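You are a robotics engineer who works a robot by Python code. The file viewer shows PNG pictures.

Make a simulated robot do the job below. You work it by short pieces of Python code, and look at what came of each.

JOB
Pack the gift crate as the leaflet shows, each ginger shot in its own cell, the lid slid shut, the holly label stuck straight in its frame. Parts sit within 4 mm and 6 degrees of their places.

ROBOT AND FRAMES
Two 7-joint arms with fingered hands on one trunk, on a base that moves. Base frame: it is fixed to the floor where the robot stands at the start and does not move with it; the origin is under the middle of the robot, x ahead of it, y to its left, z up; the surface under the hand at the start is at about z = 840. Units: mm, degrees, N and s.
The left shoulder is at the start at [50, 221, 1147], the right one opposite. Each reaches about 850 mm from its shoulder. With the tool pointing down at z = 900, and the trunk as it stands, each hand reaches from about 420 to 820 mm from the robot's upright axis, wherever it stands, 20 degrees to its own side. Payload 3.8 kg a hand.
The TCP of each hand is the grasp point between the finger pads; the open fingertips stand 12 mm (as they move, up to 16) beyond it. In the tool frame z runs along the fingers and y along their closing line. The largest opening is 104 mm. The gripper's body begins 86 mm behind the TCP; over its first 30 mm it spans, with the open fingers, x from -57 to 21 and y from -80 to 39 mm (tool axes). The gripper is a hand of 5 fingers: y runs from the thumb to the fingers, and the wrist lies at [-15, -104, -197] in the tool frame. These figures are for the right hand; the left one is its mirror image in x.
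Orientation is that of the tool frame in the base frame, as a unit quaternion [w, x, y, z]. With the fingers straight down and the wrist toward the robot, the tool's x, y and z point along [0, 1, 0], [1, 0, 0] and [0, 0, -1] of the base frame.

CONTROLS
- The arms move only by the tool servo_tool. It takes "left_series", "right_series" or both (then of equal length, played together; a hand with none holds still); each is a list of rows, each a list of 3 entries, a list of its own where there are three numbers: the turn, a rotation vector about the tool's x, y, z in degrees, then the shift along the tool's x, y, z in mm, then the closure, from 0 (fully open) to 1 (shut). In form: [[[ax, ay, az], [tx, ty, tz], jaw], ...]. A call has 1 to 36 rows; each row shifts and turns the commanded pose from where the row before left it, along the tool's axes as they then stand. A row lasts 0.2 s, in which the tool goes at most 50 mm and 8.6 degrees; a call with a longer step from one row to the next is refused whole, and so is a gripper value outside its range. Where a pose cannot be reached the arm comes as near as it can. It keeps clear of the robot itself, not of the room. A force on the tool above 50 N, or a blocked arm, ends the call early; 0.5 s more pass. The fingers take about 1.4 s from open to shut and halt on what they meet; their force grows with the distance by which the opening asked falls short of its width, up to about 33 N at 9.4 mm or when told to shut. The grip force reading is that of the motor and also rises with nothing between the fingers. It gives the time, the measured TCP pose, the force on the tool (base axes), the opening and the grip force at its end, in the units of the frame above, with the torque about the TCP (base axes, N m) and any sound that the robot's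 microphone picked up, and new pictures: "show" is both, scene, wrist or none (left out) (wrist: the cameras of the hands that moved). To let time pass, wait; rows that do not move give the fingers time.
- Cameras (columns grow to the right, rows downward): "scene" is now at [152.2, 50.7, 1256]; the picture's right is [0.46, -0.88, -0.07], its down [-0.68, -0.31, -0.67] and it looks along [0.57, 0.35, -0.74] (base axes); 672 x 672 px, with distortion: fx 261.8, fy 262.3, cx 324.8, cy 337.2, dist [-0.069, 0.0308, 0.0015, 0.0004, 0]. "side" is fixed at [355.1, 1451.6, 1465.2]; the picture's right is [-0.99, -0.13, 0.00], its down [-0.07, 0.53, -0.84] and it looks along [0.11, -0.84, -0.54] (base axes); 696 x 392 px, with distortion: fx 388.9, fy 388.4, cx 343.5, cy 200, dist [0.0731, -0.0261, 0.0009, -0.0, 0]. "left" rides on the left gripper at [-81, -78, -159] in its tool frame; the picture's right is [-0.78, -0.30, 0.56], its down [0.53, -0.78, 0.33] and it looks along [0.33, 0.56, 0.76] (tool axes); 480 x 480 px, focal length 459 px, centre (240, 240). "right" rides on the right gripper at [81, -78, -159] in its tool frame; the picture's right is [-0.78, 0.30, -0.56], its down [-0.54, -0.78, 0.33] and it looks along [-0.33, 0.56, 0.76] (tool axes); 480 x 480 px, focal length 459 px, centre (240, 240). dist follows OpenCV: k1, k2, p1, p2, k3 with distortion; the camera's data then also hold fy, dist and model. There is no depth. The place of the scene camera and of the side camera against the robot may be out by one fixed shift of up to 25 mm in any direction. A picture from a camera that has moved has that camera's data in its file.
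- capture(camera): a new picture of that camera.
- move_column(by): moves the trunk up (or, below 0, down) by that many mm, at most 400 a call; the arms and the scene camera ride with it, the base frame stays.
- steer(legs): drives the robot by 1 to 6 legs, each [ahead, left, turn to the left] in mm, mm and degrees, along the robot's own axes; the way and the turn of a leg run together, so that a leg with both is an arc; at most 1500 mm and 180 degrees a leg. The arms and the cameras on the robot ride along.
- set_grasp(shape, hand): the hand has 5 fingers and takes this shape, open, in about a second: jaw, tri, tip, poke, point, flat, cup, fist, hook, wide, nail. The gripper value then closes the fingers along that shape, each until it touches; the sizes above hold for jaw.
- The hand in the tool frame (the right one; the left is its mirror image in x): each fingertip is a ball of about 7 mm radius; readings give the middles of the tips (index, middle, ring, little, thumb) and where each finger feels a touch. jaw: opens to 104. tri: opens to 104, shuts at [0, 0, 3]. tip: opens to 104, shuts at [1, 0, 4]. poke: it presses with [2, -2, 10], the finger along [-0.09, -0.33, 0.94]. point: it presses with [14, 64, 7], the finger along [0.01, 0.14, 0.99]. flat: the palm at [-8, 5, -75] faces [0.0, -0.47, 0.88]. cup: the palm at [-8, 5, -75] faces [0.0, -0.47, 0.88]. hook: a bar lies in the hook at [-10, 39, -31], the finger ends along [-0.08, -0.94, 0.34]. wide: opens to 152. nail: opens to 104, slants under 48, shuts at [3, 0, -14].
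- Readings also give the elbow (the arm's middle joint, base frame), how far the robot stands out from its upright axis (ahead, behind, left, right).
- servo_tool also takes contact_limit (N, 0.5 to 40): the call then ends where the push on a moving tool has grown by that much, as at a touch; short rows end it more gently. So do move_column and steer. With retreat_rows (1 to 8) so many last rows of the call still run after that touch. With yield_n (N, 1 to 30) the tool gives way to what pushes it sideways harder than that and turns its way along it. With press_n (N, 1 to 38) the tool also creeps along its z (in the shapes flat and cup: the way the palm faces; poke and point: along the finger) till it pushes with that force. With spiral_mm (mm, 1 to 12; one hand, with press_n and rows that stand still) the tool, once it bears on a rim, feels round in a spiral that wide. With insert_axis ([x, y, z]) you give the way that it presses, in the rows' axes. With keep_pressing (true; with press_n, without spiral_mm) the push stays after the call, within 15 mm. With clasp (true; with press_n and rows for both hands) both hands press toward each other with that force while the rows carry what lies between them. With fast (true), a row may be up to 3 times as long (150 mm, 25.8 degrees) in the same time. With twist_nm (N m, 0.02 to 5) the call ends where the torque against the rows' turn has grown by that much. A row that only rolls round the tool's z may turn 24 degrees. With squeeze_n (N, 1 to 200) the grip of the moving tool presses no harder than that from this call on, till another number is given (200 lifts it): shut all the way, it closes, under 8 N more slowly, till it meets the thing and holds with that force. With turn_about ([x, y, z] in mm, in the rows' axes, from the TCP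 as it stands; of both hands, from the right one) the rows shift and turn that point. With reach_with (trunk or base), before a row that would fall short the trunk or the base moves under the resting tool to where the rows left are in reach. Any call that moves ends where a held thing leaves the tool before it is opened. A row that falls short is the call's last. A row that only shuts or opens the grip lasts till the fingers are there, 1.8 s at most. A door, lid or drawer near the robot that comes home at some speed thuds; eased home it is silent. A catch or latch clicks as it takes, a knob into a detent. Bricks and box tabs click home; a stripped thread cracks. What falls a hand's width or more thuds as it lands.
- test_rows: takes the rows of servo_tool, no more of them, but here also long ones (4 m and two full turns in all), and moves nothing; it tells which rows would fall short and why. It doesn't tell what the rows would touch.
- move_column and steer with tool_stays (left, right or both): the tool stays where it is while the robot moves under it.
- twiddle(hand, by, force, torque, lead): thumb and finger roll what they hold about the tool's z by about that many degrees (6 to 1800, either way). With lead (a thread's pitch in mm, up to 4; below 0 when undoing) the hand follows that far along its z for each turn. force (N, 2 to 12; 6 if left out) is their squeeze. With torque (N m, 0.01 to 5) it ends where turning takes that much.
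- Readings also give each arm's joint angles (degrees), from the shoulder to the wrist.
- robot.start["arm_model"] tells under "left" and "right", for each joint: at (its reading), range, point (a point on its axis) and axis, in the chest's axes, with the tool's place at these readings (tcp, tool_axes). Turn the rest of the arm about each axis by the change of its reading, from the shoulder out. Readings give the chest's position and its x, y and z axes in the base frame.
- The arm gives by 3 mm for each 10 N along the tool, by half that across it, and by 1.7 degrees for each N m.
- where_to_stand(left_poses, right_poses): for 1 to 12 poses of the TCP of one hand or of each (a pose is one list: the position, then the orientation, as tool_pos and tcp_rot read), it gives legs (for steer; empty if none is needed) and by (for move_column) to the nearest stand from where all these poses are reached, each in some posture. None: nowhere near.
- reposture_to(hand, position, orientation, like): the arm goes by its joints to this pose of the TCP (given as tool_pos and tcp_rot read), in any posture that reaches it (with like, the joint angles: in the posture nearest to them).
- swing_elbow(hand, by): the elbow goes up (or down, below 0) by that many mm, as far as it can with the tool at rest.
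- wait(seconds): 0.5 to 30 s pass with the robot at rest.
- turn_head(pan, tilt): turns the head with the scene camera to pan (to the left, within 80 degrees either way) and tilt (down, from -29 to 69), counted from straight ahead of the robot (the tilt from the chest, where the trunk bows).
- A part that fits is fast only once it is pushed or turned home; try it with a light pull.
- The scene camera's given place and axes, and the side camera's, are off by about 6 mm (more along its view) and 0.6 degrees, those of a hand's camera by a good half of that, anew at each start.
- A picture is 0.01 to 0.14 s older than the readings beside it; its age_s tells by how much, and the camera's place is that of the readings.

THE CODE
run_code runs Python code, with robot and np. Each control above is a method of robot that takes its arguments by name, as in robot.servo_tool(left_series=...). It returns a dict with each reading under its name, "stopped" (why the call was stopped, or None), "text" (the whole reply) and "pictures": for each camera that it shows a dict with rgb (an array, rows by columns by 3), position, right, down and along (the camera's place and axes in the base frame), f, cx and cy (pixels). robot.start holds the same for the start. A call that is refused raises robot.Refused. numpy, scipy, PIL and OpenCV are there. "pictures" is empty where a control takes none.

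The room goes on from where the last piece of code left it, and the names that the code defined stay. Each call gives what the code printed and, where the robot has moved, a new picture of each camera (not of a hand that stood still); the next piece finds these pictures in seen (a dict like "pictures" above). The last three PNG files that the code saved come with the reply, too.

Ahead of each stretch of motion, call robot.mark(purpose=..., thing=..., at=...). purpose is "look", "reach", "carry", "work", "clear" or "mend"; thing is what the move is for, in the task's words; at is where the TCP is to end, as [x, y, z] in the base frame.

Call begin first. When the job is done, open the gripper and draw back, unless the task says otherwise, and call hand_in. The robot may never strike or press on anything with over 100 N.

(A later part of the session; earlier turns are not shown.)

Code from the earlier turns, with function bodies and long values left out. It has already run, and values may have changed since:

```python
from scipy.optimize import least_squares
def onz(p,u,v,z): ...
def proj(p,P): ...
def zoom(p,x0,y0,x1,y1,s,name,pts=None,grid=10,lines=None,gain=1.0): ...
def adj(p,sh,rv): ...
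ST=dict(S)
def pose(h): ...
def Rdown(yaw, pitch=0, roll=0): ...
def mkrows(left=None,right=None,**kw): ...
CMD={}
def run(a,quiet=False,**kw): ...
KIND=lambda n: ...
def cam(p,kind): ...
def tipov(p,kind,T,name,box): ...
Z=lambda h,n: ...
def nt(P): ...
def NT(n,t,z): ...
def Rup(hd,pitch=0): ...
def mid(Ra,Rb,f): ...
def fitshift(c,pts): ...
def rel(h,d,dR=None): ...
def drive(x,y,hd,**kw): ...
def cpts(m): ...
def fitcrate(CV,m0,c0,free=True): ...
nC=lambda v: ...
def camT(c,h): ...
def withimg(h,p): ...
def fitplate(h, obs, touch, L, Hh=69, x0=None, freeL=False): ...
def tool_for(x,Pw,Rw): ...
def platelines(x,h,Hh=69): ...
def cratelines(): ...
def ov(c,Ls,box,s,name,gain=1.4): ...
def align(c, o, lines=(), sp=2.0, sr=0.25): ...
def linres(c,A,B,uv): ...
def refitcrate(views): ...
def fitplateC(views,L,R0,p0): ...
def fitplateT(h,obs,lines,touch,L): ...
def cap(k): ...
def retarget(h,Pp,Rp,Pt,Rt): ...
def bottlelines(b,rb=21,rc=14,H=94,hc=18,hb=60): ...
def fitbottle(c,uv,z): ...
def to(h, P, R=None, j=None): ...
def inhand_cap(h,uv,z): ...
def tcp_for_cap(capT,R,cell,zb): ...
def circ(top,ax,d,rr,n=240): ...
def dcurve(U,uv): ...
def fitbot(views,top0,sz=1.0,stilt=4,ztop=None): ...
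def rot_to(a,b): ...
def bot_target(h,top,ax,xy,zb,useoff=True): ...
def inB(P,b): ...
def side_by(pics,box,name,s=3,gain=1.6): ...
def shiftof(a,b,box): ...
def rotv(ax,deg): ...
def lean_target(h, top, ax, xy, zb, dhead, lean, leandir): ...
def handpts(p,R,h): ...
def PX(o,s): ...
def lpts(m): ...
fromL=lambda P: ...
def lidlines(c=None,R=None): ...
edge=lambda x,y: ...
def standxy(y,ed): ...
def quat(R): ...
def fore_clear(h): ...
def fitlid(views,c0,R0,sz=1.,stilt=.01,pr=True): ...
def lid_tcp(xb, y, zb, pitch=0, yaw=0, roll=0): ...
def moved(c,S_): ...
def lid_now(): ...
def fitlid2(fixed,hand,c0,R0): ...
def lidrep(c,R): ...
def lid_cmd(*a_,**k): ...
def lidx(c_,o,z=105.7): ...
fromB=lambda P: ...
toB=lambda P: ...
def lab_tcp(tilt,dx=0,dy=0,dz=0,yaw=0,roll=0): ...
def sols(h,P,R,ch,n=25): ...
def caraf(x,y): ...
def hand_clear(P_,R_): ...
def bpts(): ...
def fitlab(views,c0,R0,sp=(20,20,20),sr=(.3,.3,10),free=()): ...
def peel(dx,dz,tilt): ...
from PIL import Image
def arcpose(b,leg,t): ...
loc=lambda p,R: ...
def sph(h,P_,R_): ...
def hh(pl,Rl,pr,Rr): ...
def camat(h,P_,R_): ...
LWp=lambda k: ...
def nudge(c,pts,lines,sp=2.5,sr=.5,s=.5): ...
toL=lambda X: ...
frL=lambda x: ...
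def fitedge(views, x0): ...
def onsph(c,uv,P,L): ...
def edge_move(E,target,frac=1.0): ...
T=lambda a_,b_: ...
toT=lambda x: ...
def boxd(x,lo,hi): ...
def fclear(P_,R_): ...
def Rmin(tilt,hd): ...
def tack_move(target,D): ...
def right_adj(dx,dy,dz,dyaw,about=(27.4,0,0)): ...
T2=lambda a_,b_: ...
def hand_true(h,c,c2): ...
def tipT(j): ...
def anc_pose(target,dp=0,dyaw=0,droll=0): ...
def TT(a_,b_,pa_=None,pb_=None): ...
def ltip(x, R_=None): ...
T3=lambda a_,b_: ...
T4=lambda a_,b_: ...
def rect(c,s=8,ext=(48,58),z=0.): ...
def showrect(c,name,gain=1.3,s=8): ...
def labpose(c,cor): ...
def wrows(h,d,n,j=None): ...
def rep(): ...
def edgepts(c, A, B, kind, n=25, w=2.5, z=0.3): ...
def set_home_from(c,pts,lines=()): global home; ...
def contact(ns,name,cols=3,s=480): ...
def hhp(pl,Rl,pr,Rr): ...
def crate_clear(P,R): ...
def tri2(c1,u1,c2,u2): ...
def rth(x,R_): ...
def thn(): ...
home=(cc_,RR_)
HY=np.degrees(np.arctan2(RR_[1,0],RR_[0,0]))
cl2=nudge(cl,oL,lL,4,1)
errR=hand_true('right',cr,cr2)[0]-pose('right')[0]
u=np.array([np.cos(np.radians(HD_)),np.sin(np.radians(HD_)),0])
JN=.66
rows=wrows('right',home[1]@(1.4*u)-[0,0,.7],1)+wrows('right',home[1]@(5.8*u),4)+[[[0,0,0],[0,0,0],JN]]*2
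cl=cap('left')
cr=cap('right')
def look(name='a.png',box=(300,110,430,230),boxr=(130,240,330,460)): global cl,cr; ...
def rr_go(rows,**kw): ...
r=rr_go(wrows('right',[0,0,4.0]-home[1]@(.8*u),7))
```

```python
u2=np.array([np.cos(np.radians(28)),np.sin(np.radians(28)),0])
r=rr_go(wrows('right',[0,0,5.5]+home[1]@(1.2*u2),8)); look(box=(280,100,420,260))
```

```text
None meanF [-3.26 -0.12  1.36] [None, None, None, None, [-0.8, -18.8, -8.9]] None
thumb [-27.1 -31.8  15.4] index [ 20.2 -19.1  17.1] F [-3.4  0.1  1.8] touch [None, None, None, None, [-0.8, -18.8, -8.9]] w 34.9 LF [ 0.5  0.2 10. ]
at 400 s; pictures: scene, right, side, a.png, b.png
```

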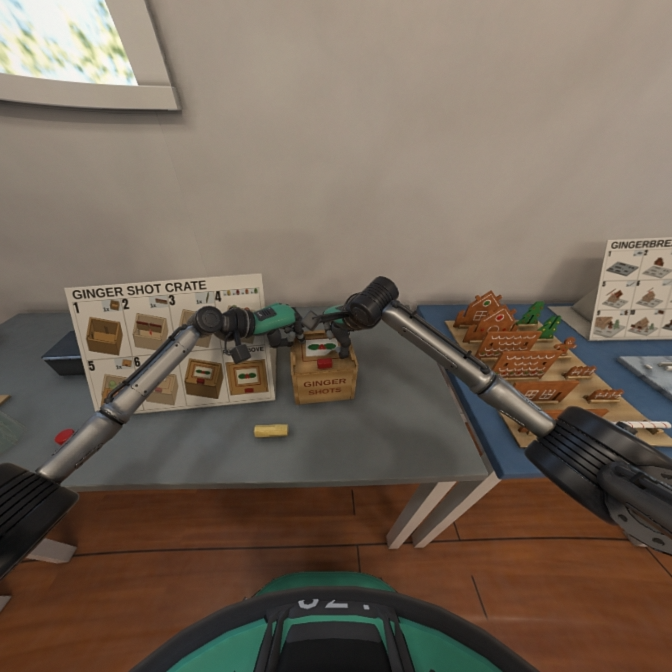

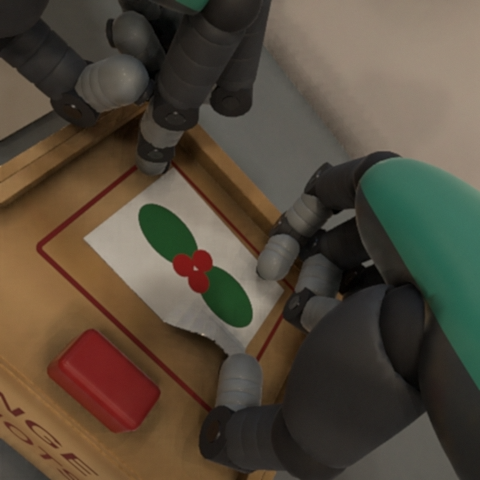

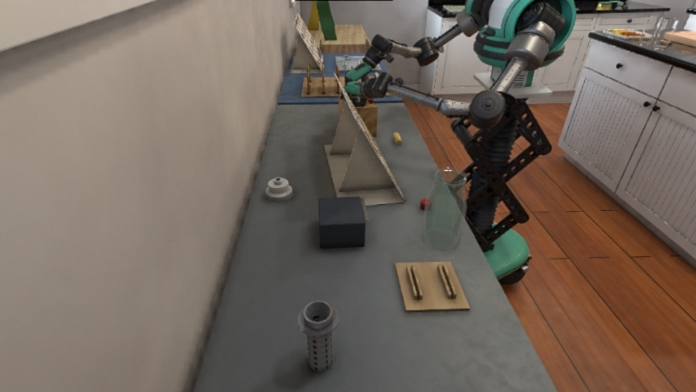

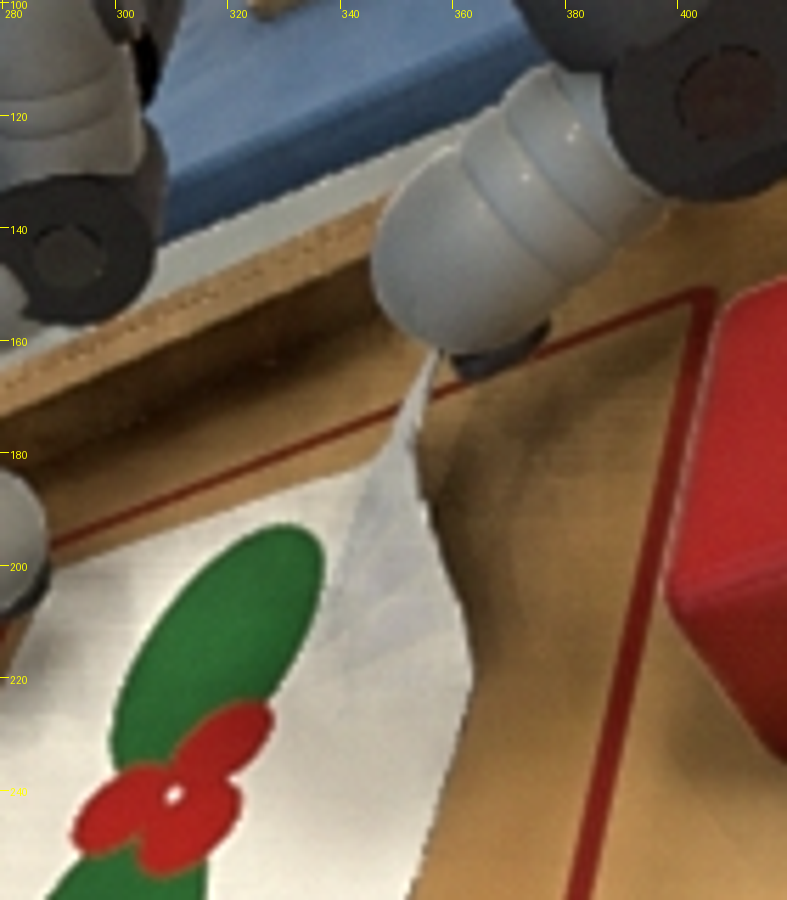

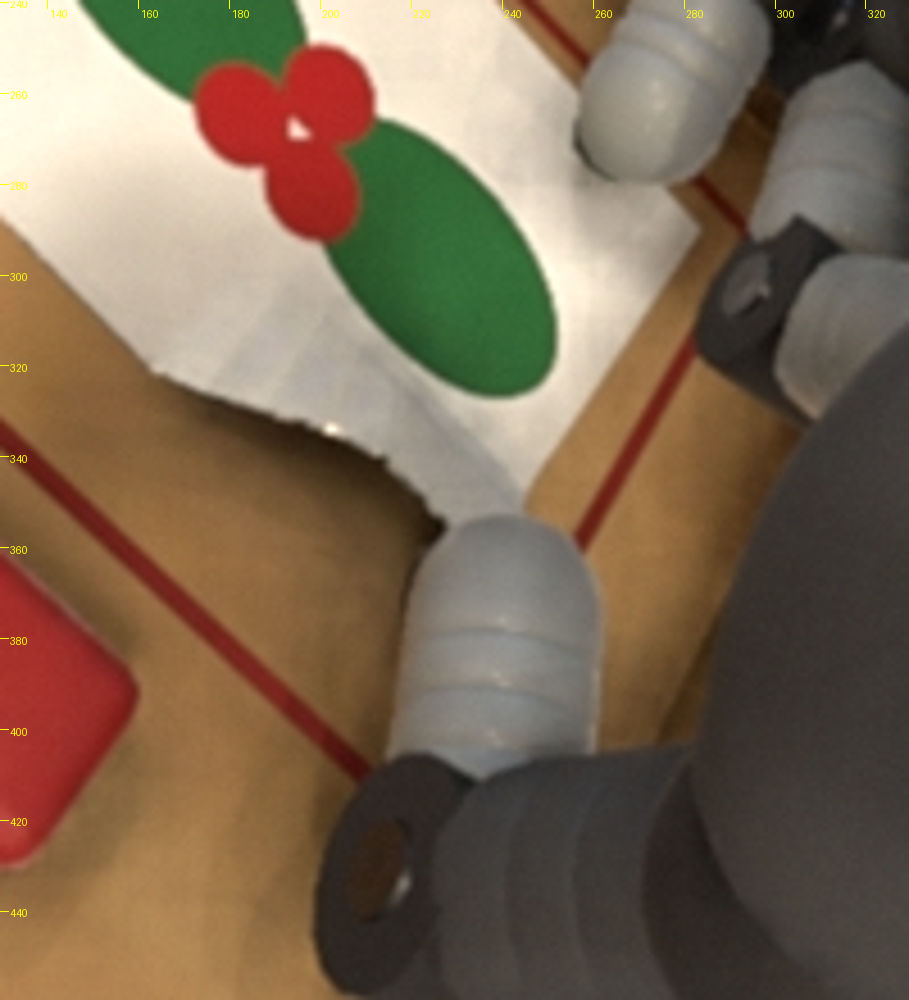

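```python
Image.fromarray(np.clip(cl['rgb']*1.7,0,255).astype(np.uint8)).resize((960,960),Image.BICUBIC).save('a.png')
Image.fromarray(np.clip(cr['rgb']*1.5,0,255).astype(np.uint8)).resize((960,960),Image.BICUBIC).save('b.png')
def lineobs(c,segs,w=2.5):
    out=[]
    for (a,b,s0,s1) in segs:
        A=np.array(toL(LWp(a))[:2]);B=np.array(toL(LWp(b))[:2])
        for q in edgepts(c,A+(B-A)*s0,A+(B-A)*s1,'line',n=4,w=w,z=0): out.append((a,b,tuple(proj(c,[frL([q[0],q[1],0])])[0])))
    return out
segL=[('fFR','fFL',.1,.9),('fFL','fBL',.08,.7),('fBL','fBR',.45,.9),('fBR','fFR',.1,.5)]
cl2=nudge(cl,{},lineobs(cl2,segL),4,1); cl2=nudge(cl2,{},lineobs(cl2,segL),4,1)
print((hand_true('left',cl,cl2)[0]-pose('left')[0]).round(2))
for nm,uv in (('kinkR',(345,182)),('kinkN',(363.5,220))): print(nm,toL(onz(cl2,*uv,home[0][2]+.6)).round(1))
for z in (8,10,12): print(z,toL(onz(cl2,357.5,161.5,home[0][2]+z)).round(1))
```

```text
Traceback (most recent call last):
  File "code252", line 10, in <module>
    cl2=nudge(cl,{},lineobs(cl2,segL),4,1); cl2=nudge(cl2,{},lineobs(cl2,segL),4,1)
  File "code168", line 7, in nudge
    o=least_squares(f,np.zeros(6)); print('nudge',o.x,'res',o.fun[:-6]); return adj(c,o.x[:3],o.x[3:])
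  File "code168", line 4, in f
    cc=adj(c,z[:3],z[3:]); e=list(((proj(cc,[LWp(k) for k in pts])-np.array(list(pts.values())))/s).ravel())
                                    ~~~~^^^^^^^^^^^^^^^^^^^^^^^^^^
  File "code2", line 19, in proj
    c=(P-np.array(p['position']))@Rc(p)
       ~^~~~~~~~~~~~~~~~~~~~~~~~
ValueError: operands could not be broadcast together with shapes (1,0) (3,)
at 400 s; pictures: a.png, b.png
```

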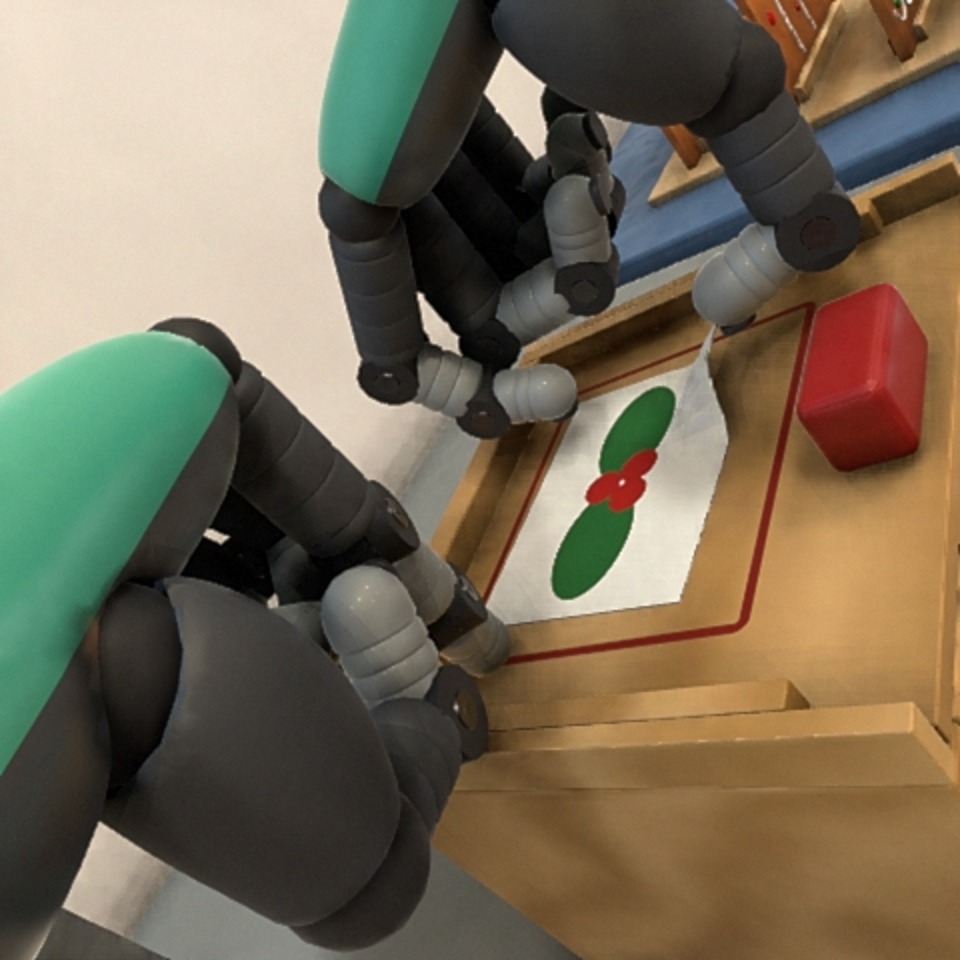

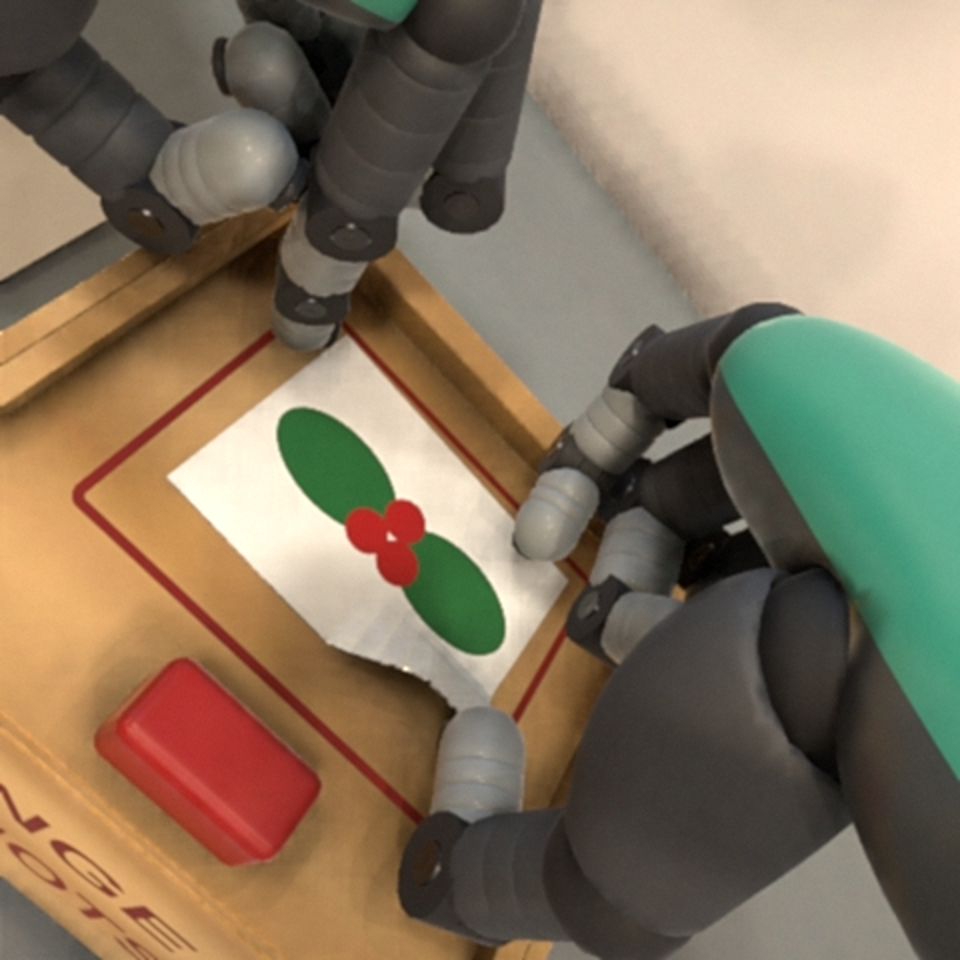

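```python
def nudge(c,pts,lines,sp=2.5,sr=.5,s=.5,pr=True):
    def f(z):
        cc=adj(c,z[:3],z[3:]); e=list(((proj(cc,[LWp(k) for k in pts])-np.array(list(pts.values())))/s).ravel()) if pts else []
        e+=[linres(cc,LWp(a_),LWp(b_),uv)/s for a_,b_,uv in lines]
        return np.r_[e,z[:3]/sp,z[3:]/sr]
    o=least_squares(f,np.zeros(6),loss='soft_l1')
    if pr: print('nudge',o.x,'res',o.fun[:-6].round(1))
    return adj(c,o.x[:3],o.x[3:])
cl2=nudge(cl,{},lineobs(cl2,segL),4,1); cl2=nudge(cl,{},lineobs(cl2,segL),4,1)
segR=[('fFL','fFR',.08,.75),('fFL','fBL',.08,.7),('fBL','fBR',.15,.6),('fFR','fBR',.3,.6)]
cr2=nudge(cr,{'fFL':(38,247.5)},[('fFL','fFR',(209,408.5)),('fFL','fBL',(135,168)),('fBL','fBR',(175,165.5)),('fBL','fBR',(257,252)),('fFR','fBR',(259,357)),('fFR','fBR',(282,317.5))],4,1)
cr2=nudge(cr,{},lineobs(cr2,segR),4,1)
print((hand_true('left',cl,cl2)[0]-pose('left')[0]).round(2),(hand_true('right',cr,cr2)[0]-pose('right')[0]).round(2))
for nm,uv in (('kinkR',(345,182)),('kinkN',(363.5,220))): print(nm,toL(onz(cl2,*uv,home[0][2]+.6)).round(1))
for nm,uv in (('kinkR',(245,350)),('kinkN',(162,321))): print(nm,toL(onz(cr2,*uv,home[0][2]+.6)).round(1))
for z in (8,10,12): print(z,toL(onz(cl2,357.5,161.5,home[0][2]+z)).round(1))
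X,res_=tri2(cl2,(353.3,180),cr2,(213,341)); print('mid kink',toL(X).round(1),res_.round(1))
X,res_=tri2(cl2,(364,144),cr2,(239.5,374)); print('ball',toL(X).round(1),res_.round(1))
```

```text
nudge [ 0.81 -2.42  1.18 -0.48 -0.03  0.23] res [-0.2  0.2 -0.1  0.1 -0.  -0.2  0.   0.1  0.3  0.2 -0.2 -0.2 -0.1 -0.1  0.   0.1]
nudge [ 0.7  -2.64  0.49 -0.39 -0.15  0.29] res [-0.1  0.2 -0.1  0.1  0.  -0.1 -0.   0.   0.4 -0.  -0.3  0.1 -0.1 -0.  -0.1  0. ]
nudge [-1.35 -0.56 -1.08  0.3   0.47 -0.02] res [-0.5 -0.  -0.  -1.1  0.3  0.4 -0.4  1.2]
nudge [-0.99 -0.57 -1.89  0.28  0.62  0.09] res [-0.2 -0.   0.1  0.1 -0.  -0.1 -0.   0.2 -0.1  0.3  0.2 -0.4  0.6  1.5 -0.9 -0.8]
[ 0.93 -1.21  0.17] [ 0.74 -0.86 -0.55]
kinkR [ -5.7 -37.9   0.6]
kinkN [-23.2  -4.2   0.6]
kinkR [ -7.2 -38.5   0.6]
kinkN [-23.7  -3.8   0.6]
8 [-17.  -39.2   8. ]
10 [-19.  -35.7  10. ]
12 [-21.  -32.3  12. ]
mid kink [-20.3 -21.5  10.2] [ 0.4 -0.   0.2 -0.3]
ball [-27.5 -33.6  18.3] [-0.5  0.1 -0.2  0.3]
at 400 s; pictures: none, as the robot has not moved
```

```python
u2=np.array([.891,.453,0])
print(hhp(*pose('left'),pose('right')[0]+home[1]@(16*u2)+[0,0,5],pose('right')[1]))
r=rr_go(wrows('right',[0,0,2.8]+home[1]@(3.5*u2),3)+wrows('right',[0,0,1.0]+home[1]@(5.5*u2),4)); look(box=(260,90,420,260))
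```

```text
(16, (10, 42, -30), (10, 42, -30))
None meanF [ 0.32 -0.11  0.41] None None
thumb [-18.9 -28.9  19.5] index [ 28.4 -16.2  21.3] F [ 0.6 -1.1 -0.6] touch [None, None, None, None, [-0.8, -18.8, -8.9]] w 35.5 LF [-0.5  0.4 10.8]
at 402 s; pictures: scene, right, side, a.png, b.png
```

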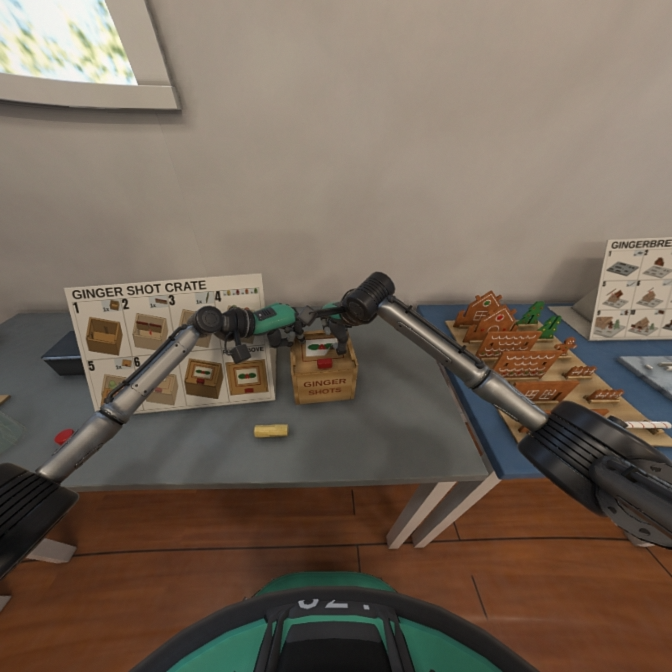

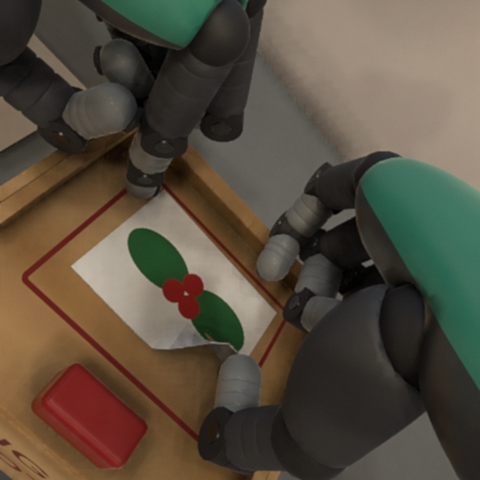

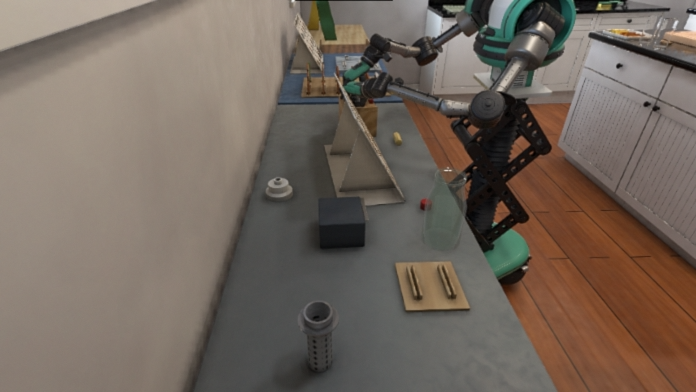

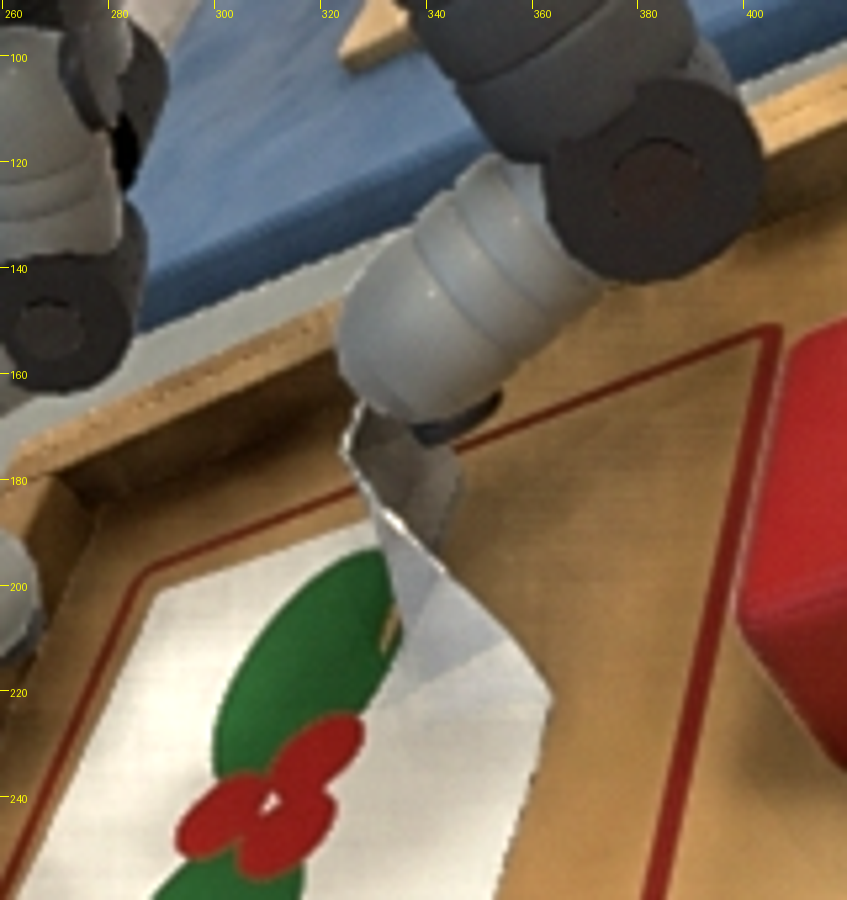

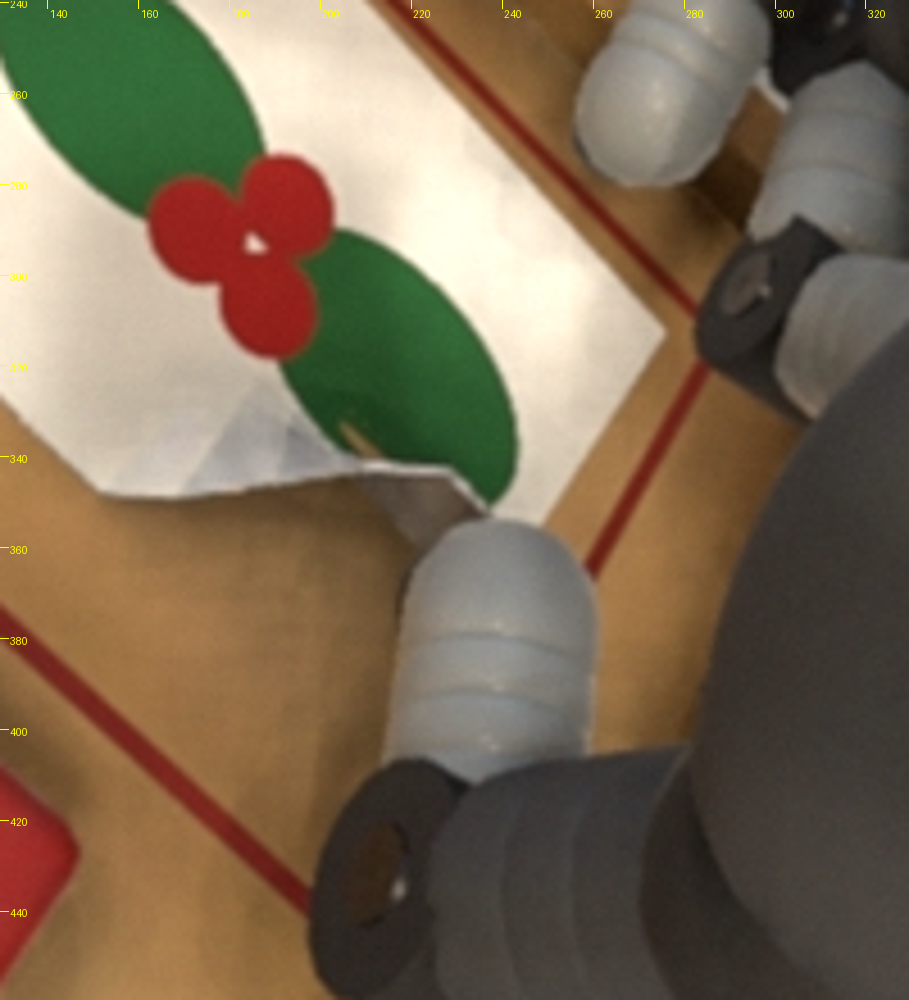

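```python
Rp=Rdown(HY+24,5); pin=np.array([-11.,-28.4,0])
def tcp_pin(x,R_,tz=-15.): return frL(x)-R_@np.array([1.5,0,tz])-errR
robot.mark(purpose='mend',thing='holly label',at=[float(x) for x in tcp_pin(pin+[0,0,8.6],Rp)])
p,R=CMD.get('right',pose('right'))
# thumb keeps about 5 mm before the flap while the opening goes from 35 to 16 mm
W=[(p-home[1]@(7*u2)+[0,0,-.5],mid(R,Rp,.3),.72),(tcp_pin(pin+2.5*u2+[0,0,13],Rp),Rp,.80),(tcp_pin(pin+1.5*u2+[0,0,9.2],Rp),Rp,.84)]
print([toL(w[0]).round(1) for w in W],toL(p).round(1),hhp(*pose('left'),W[-1][0],Rp))
rows=mkrows(right=W,n=8)['right_series']
r=rr_go(rows); print(ST['right_fingertips']); look(box=(260,90,420,260))
```

```text
[array([  1.7, -28.8,   5.4]), array([ -7.1, -28.2,  -1.3]), array([ -8. , -28.7,  -5.1])] [  8.  -25.7   5.9] (16, (10, 42, -30), (10, 42, -30))
None meanF [ 0.36 -0.07 -0.01] None None
thumb [-25.6 -34.3   8. ] index [  2.7 -20.8   9.4] F [-0.3  1.5 -0.5] touch [None, None, None, None, [-0.8, -18.8, -8.9]] w 16.6 LF [-1.2  0.6 11.5]
[[3.1, 15.1, -14.6], [-8.4, -3.7, -46.7], [-25.3, -6.8, -55.3], [-35.8, -7.5, -62.5], [2.1, -16.2, -15.8]]
at 405 s; pictures: scene, right, side, a.png, b.png
```

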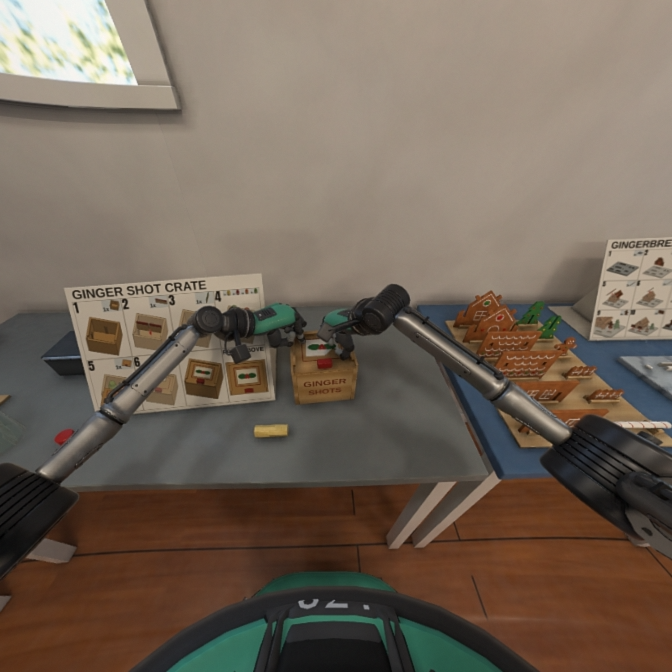

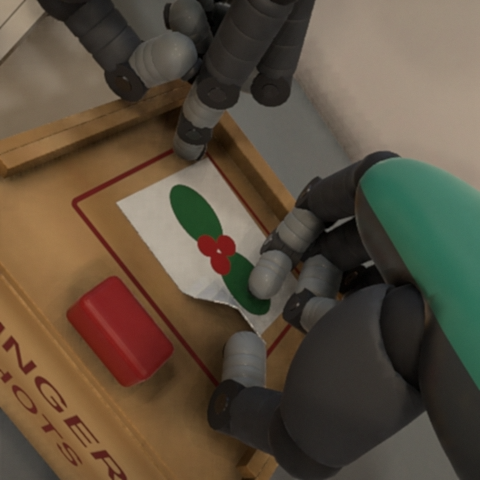

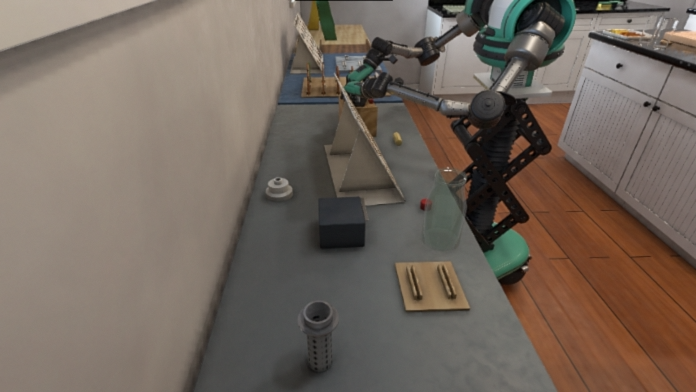

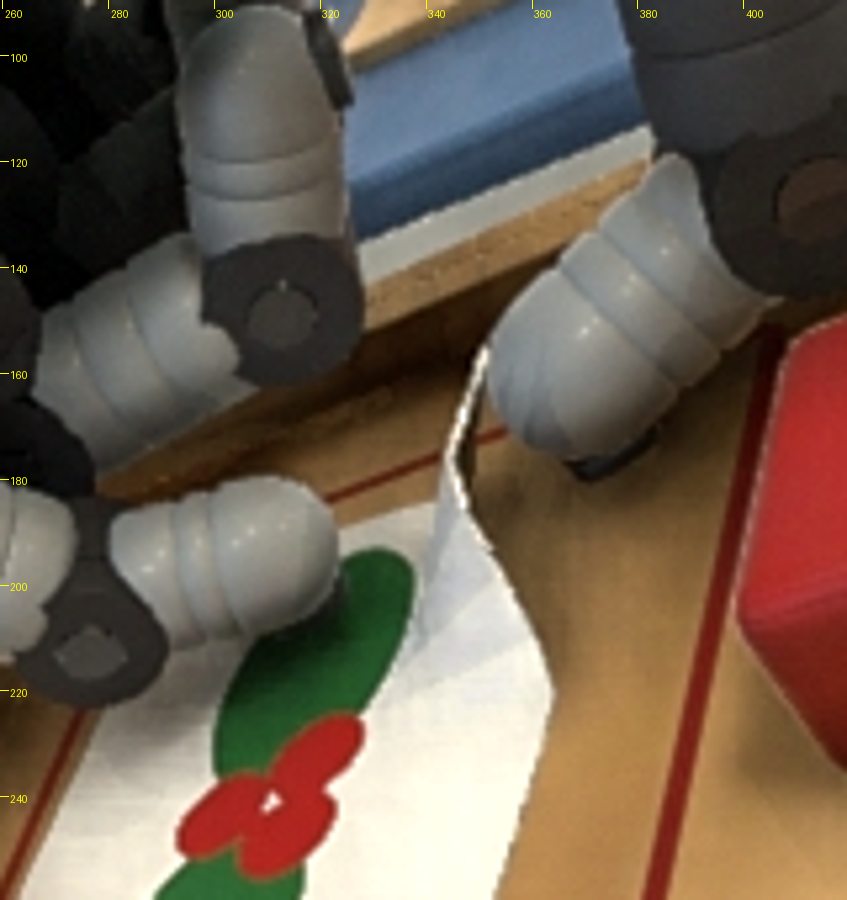

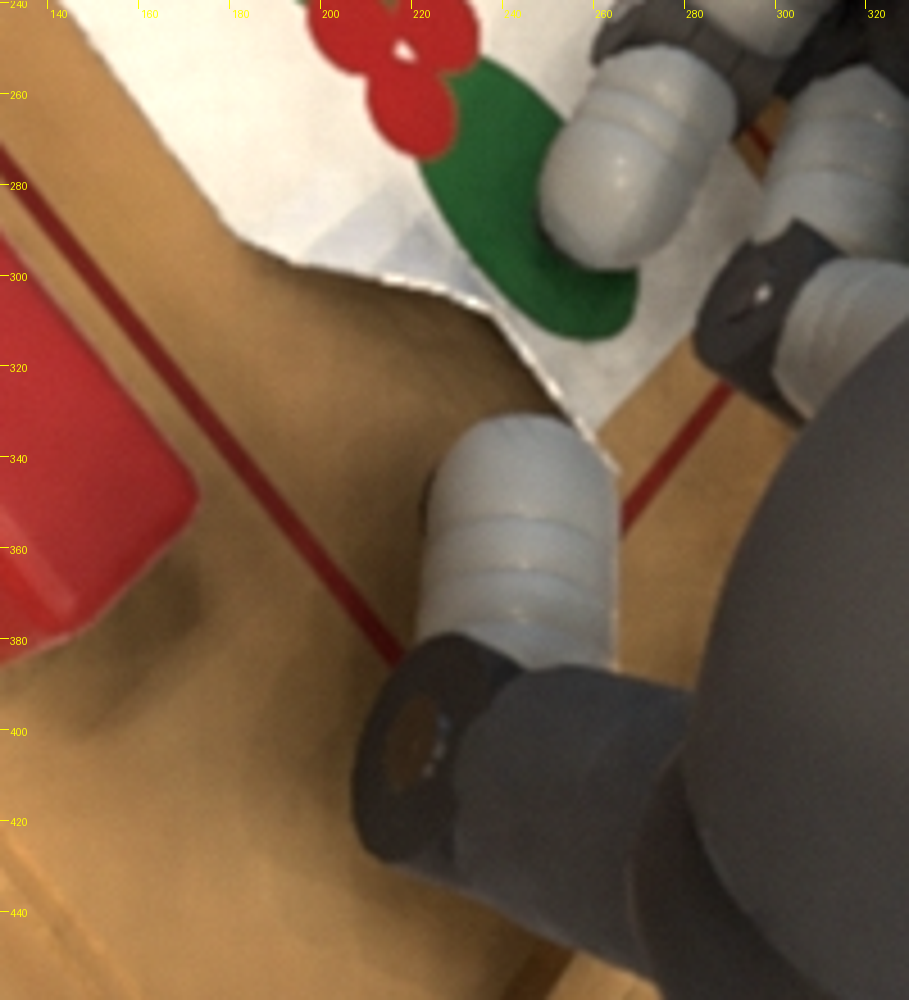

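```python
def refit(segL=segL,segR=segR,pr=False):
    global cl2,cr2
    a=adj(cl,ZL[:3],ZL[3:]); 
    for w in (3.5,2.5): a=nudge(cl,{},lineobs(a,segL,w),4,1,pr=pr and w<3)
    b=adj(cr,ZR[:3],ZR[3:])
    for w in (3.5,2.5): b=nudge(cr,{},lineobs(b,segR,w),4,1,pr=pr and w<3)
    cl2,cr2=a,b
    print('errL',(hand_true('left',cl,cl2)[0]-pose('left')[0]).round(2),'errR',(hand_true('right',cr,cr2)[0]-pose('right')[0]).round(2))
ZL=np.array([.7,-2.64,.49,-.39,-.15,.29]); ZR=np.array([-1,-.57,-1.5,.28,.55,.05])
refit(segL=[('fFR','fFL',.1,.9),('fFL','fBL',.08,.7),('fBL','fBR',.3,.55),('fBR','fFR',.75,.93)],segR=[('fFL','fFR',.08,.75),('fFL','fBL',.08,.7),('fBL','fBR',.15,.55),('fFR','fBR',.3,.5)],pr=True)
for nm,a,b in (('corner',(351,155),(265.5,343.5)),('mid',(344.5,176),(238,309)),('ball',(366.5,160),(244.5,352)),('iball',(309,193.5),(265.5,281.5))):
    X,res_=tri2(cl2,a,cr2,b); print(nm,toL(X).round(1),res_.round(1))
```

```text
nudge [ 0.7  -2.46  0.08 -0.28 -0.19  0.23] res [-0.2  0.3 -0.1 -0.  -0.2 -0.  -0.   0.1 -0.2  0.1  0.1  0.1 -0.  -0.  -0.  -0. ]
nudge [-2.07 -0.45 -1.84  0.12  0.37  0.02] res [ 0.  -0.1 -0.1 -0.1  0.1  0.  -0.1 -0.2 -0.4  0.2  0.4  0.1 -2.   2.4  0.   0.1]
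errL [ 1.04 -1.3   0.03] errR [-1.06 -0.63 -1.07]
corner [-17.1 -38.   13.4] [ 0.6  0.1  0.4 -0.4]
mid [-18.  -21.2  14.2] [ 0.4  0.1  0.2 -0.2]
ball [-23.7 -35.2   9.3] [ 1.3  0.1  0.8 -0.8]
iball [  3.9 -22.2  11.8] [-0. -0. -0.  0.]
at 405 s; pictures: none, as the robot has not moved
```

```python
rows=[[r_[0],r_[1],j] for r_,j in zip(wrows('right',-home[1]@(1.5*u2)-[0,0,.3],3),(.90,.96,1.0))]
r=rr_go(rows+[[[0,0,0],[0,0,0],1.0]],squeeze_n=20); print(ST['right_fingertips'],ST['right_grasp_force']); look(box=(260,90,420,260),boxr=(100,200,330,430))
```

```text
None meanF [ 4.54 -0.05  1.46] [[7.9, 3.8, -8.7], None, None, None, [0.3, 0.0, -11.1]] None
thumb [-15.7 -29.   12. ] index [ -2.4 -23.    9.6] F [5.  0.2 1.1] touch [[7.9, 3.8, -8.7], None, None, None, [0.3, 0.0, -11.1]] w 3.1 LF [-1.2  0.5  9.7]
[[3.3, 8.1, -14.0], [-8.9, -3.5, -56.9], [-25.7, -6.0, -64.4], [-37.0, -6.1, -70.1], [3.1, -6.2, -17.6]] 20.2
at 407 s; pictures: scene, right, side, a.png, b.png
```

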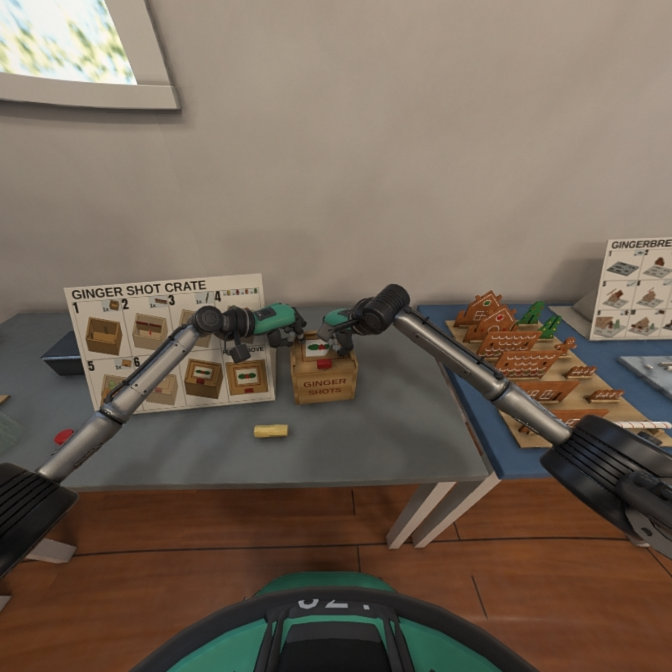

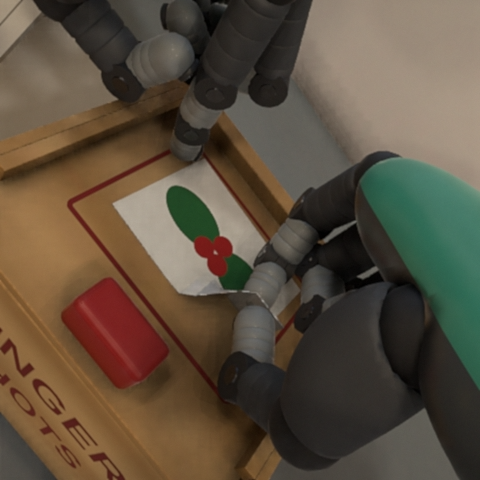

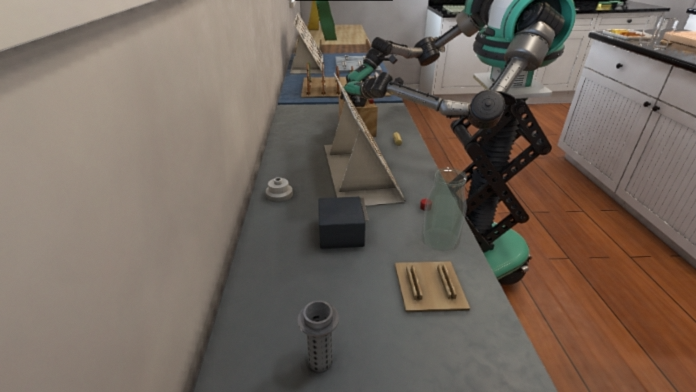

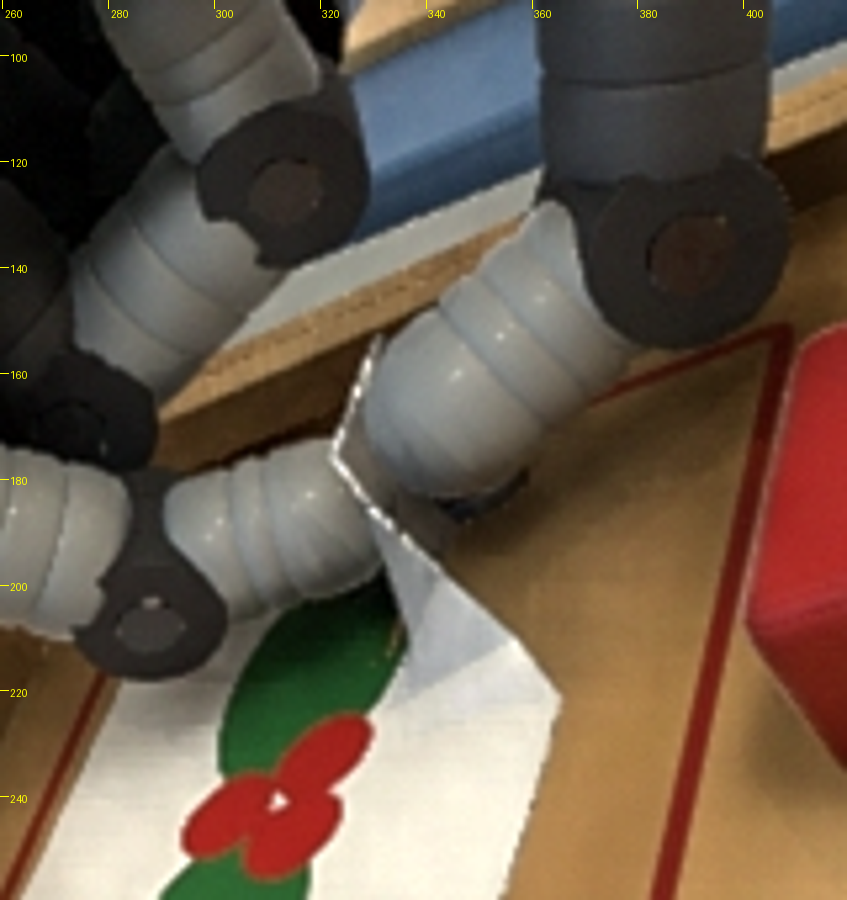

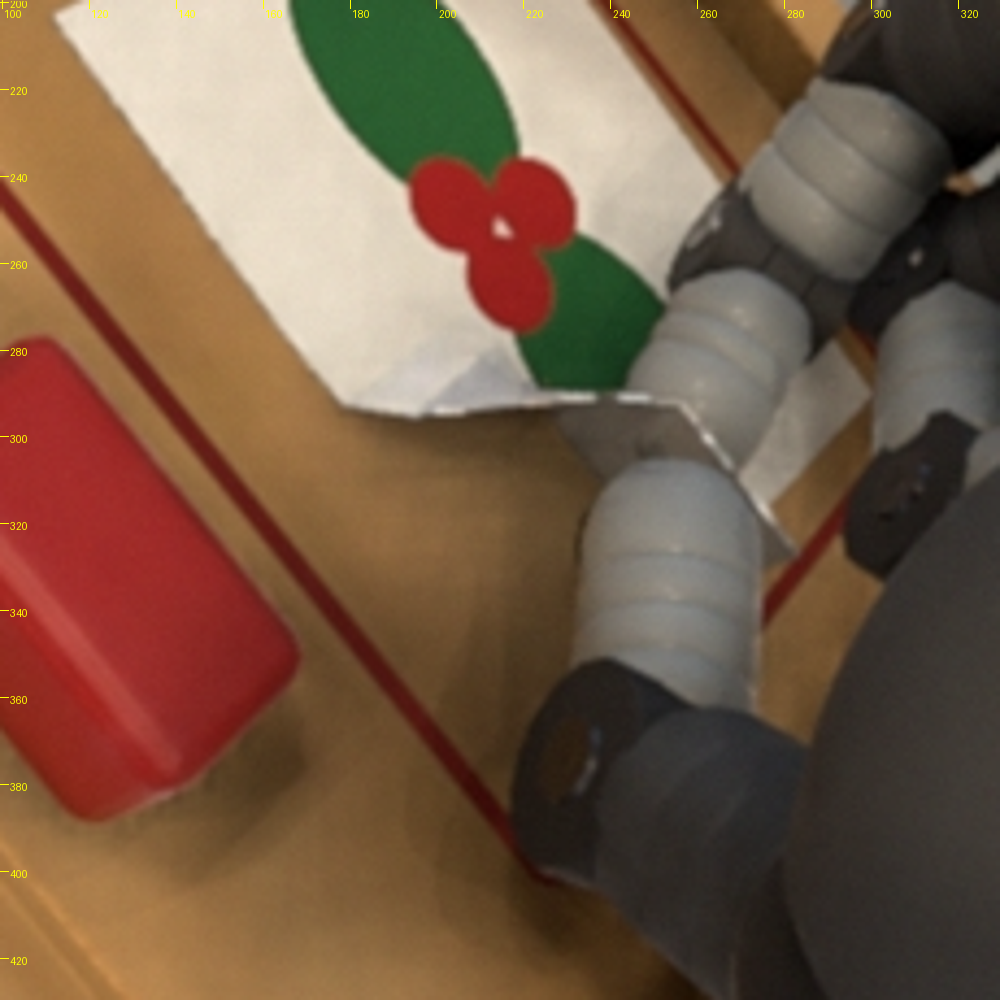

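```python
PINT=np.array([3.2,1.0,-15.8])
def pinL():
    p,R=pose('right'); return toL(p+errR+R@PINT)
def pinpose(x,hd,pit,roll=0):
    R_=Rdown(HY+hd,pit,roll); return (frL(x)-R_@PINT-errR,R_,1.0)
print(pinL())
robot.mark(purpose='mend',thing='holly label',at=[float(x) for x in pinpose([5,-10,60],45,40)[0]])
run({'left_series':[[[0,0,0],[0,0,0],0.]]*3},press_n=18,keep_pressing=True,quiet=True)
rows=mkrows(right=[pinpose([-7.5,-25.5,13],24,11),pinpose([-7,-25.3,17],25,17)],n=7)['right_series']
r=rr_go(rows); print(pinL().round(1)); look(box=(240,90,430,340),boxr=(50,130,330,430))
```

```text
[ -8.98 -26.    10.8 ]
None meanF [ 0.42 -2.49 -2.49] [[8.6, 1.3, -8.4], None, None, None, [-0.1, -3.0, -10.5]] None
thumb [-17.2 -29.3  12.9] index [ -5.3 -22.4  15.7] F [ 0.6 -1.6 -3. ] touch [[8.6, 1.3, -8.4], None, None, None, [-0.1, -3.0, -10.5]] w 0.3 LF [-3.2  2.7 16.9]
[ -9.6 -25.4  15.7]
at 410 s; pictures: scene, right, side, a.png, b.png
```

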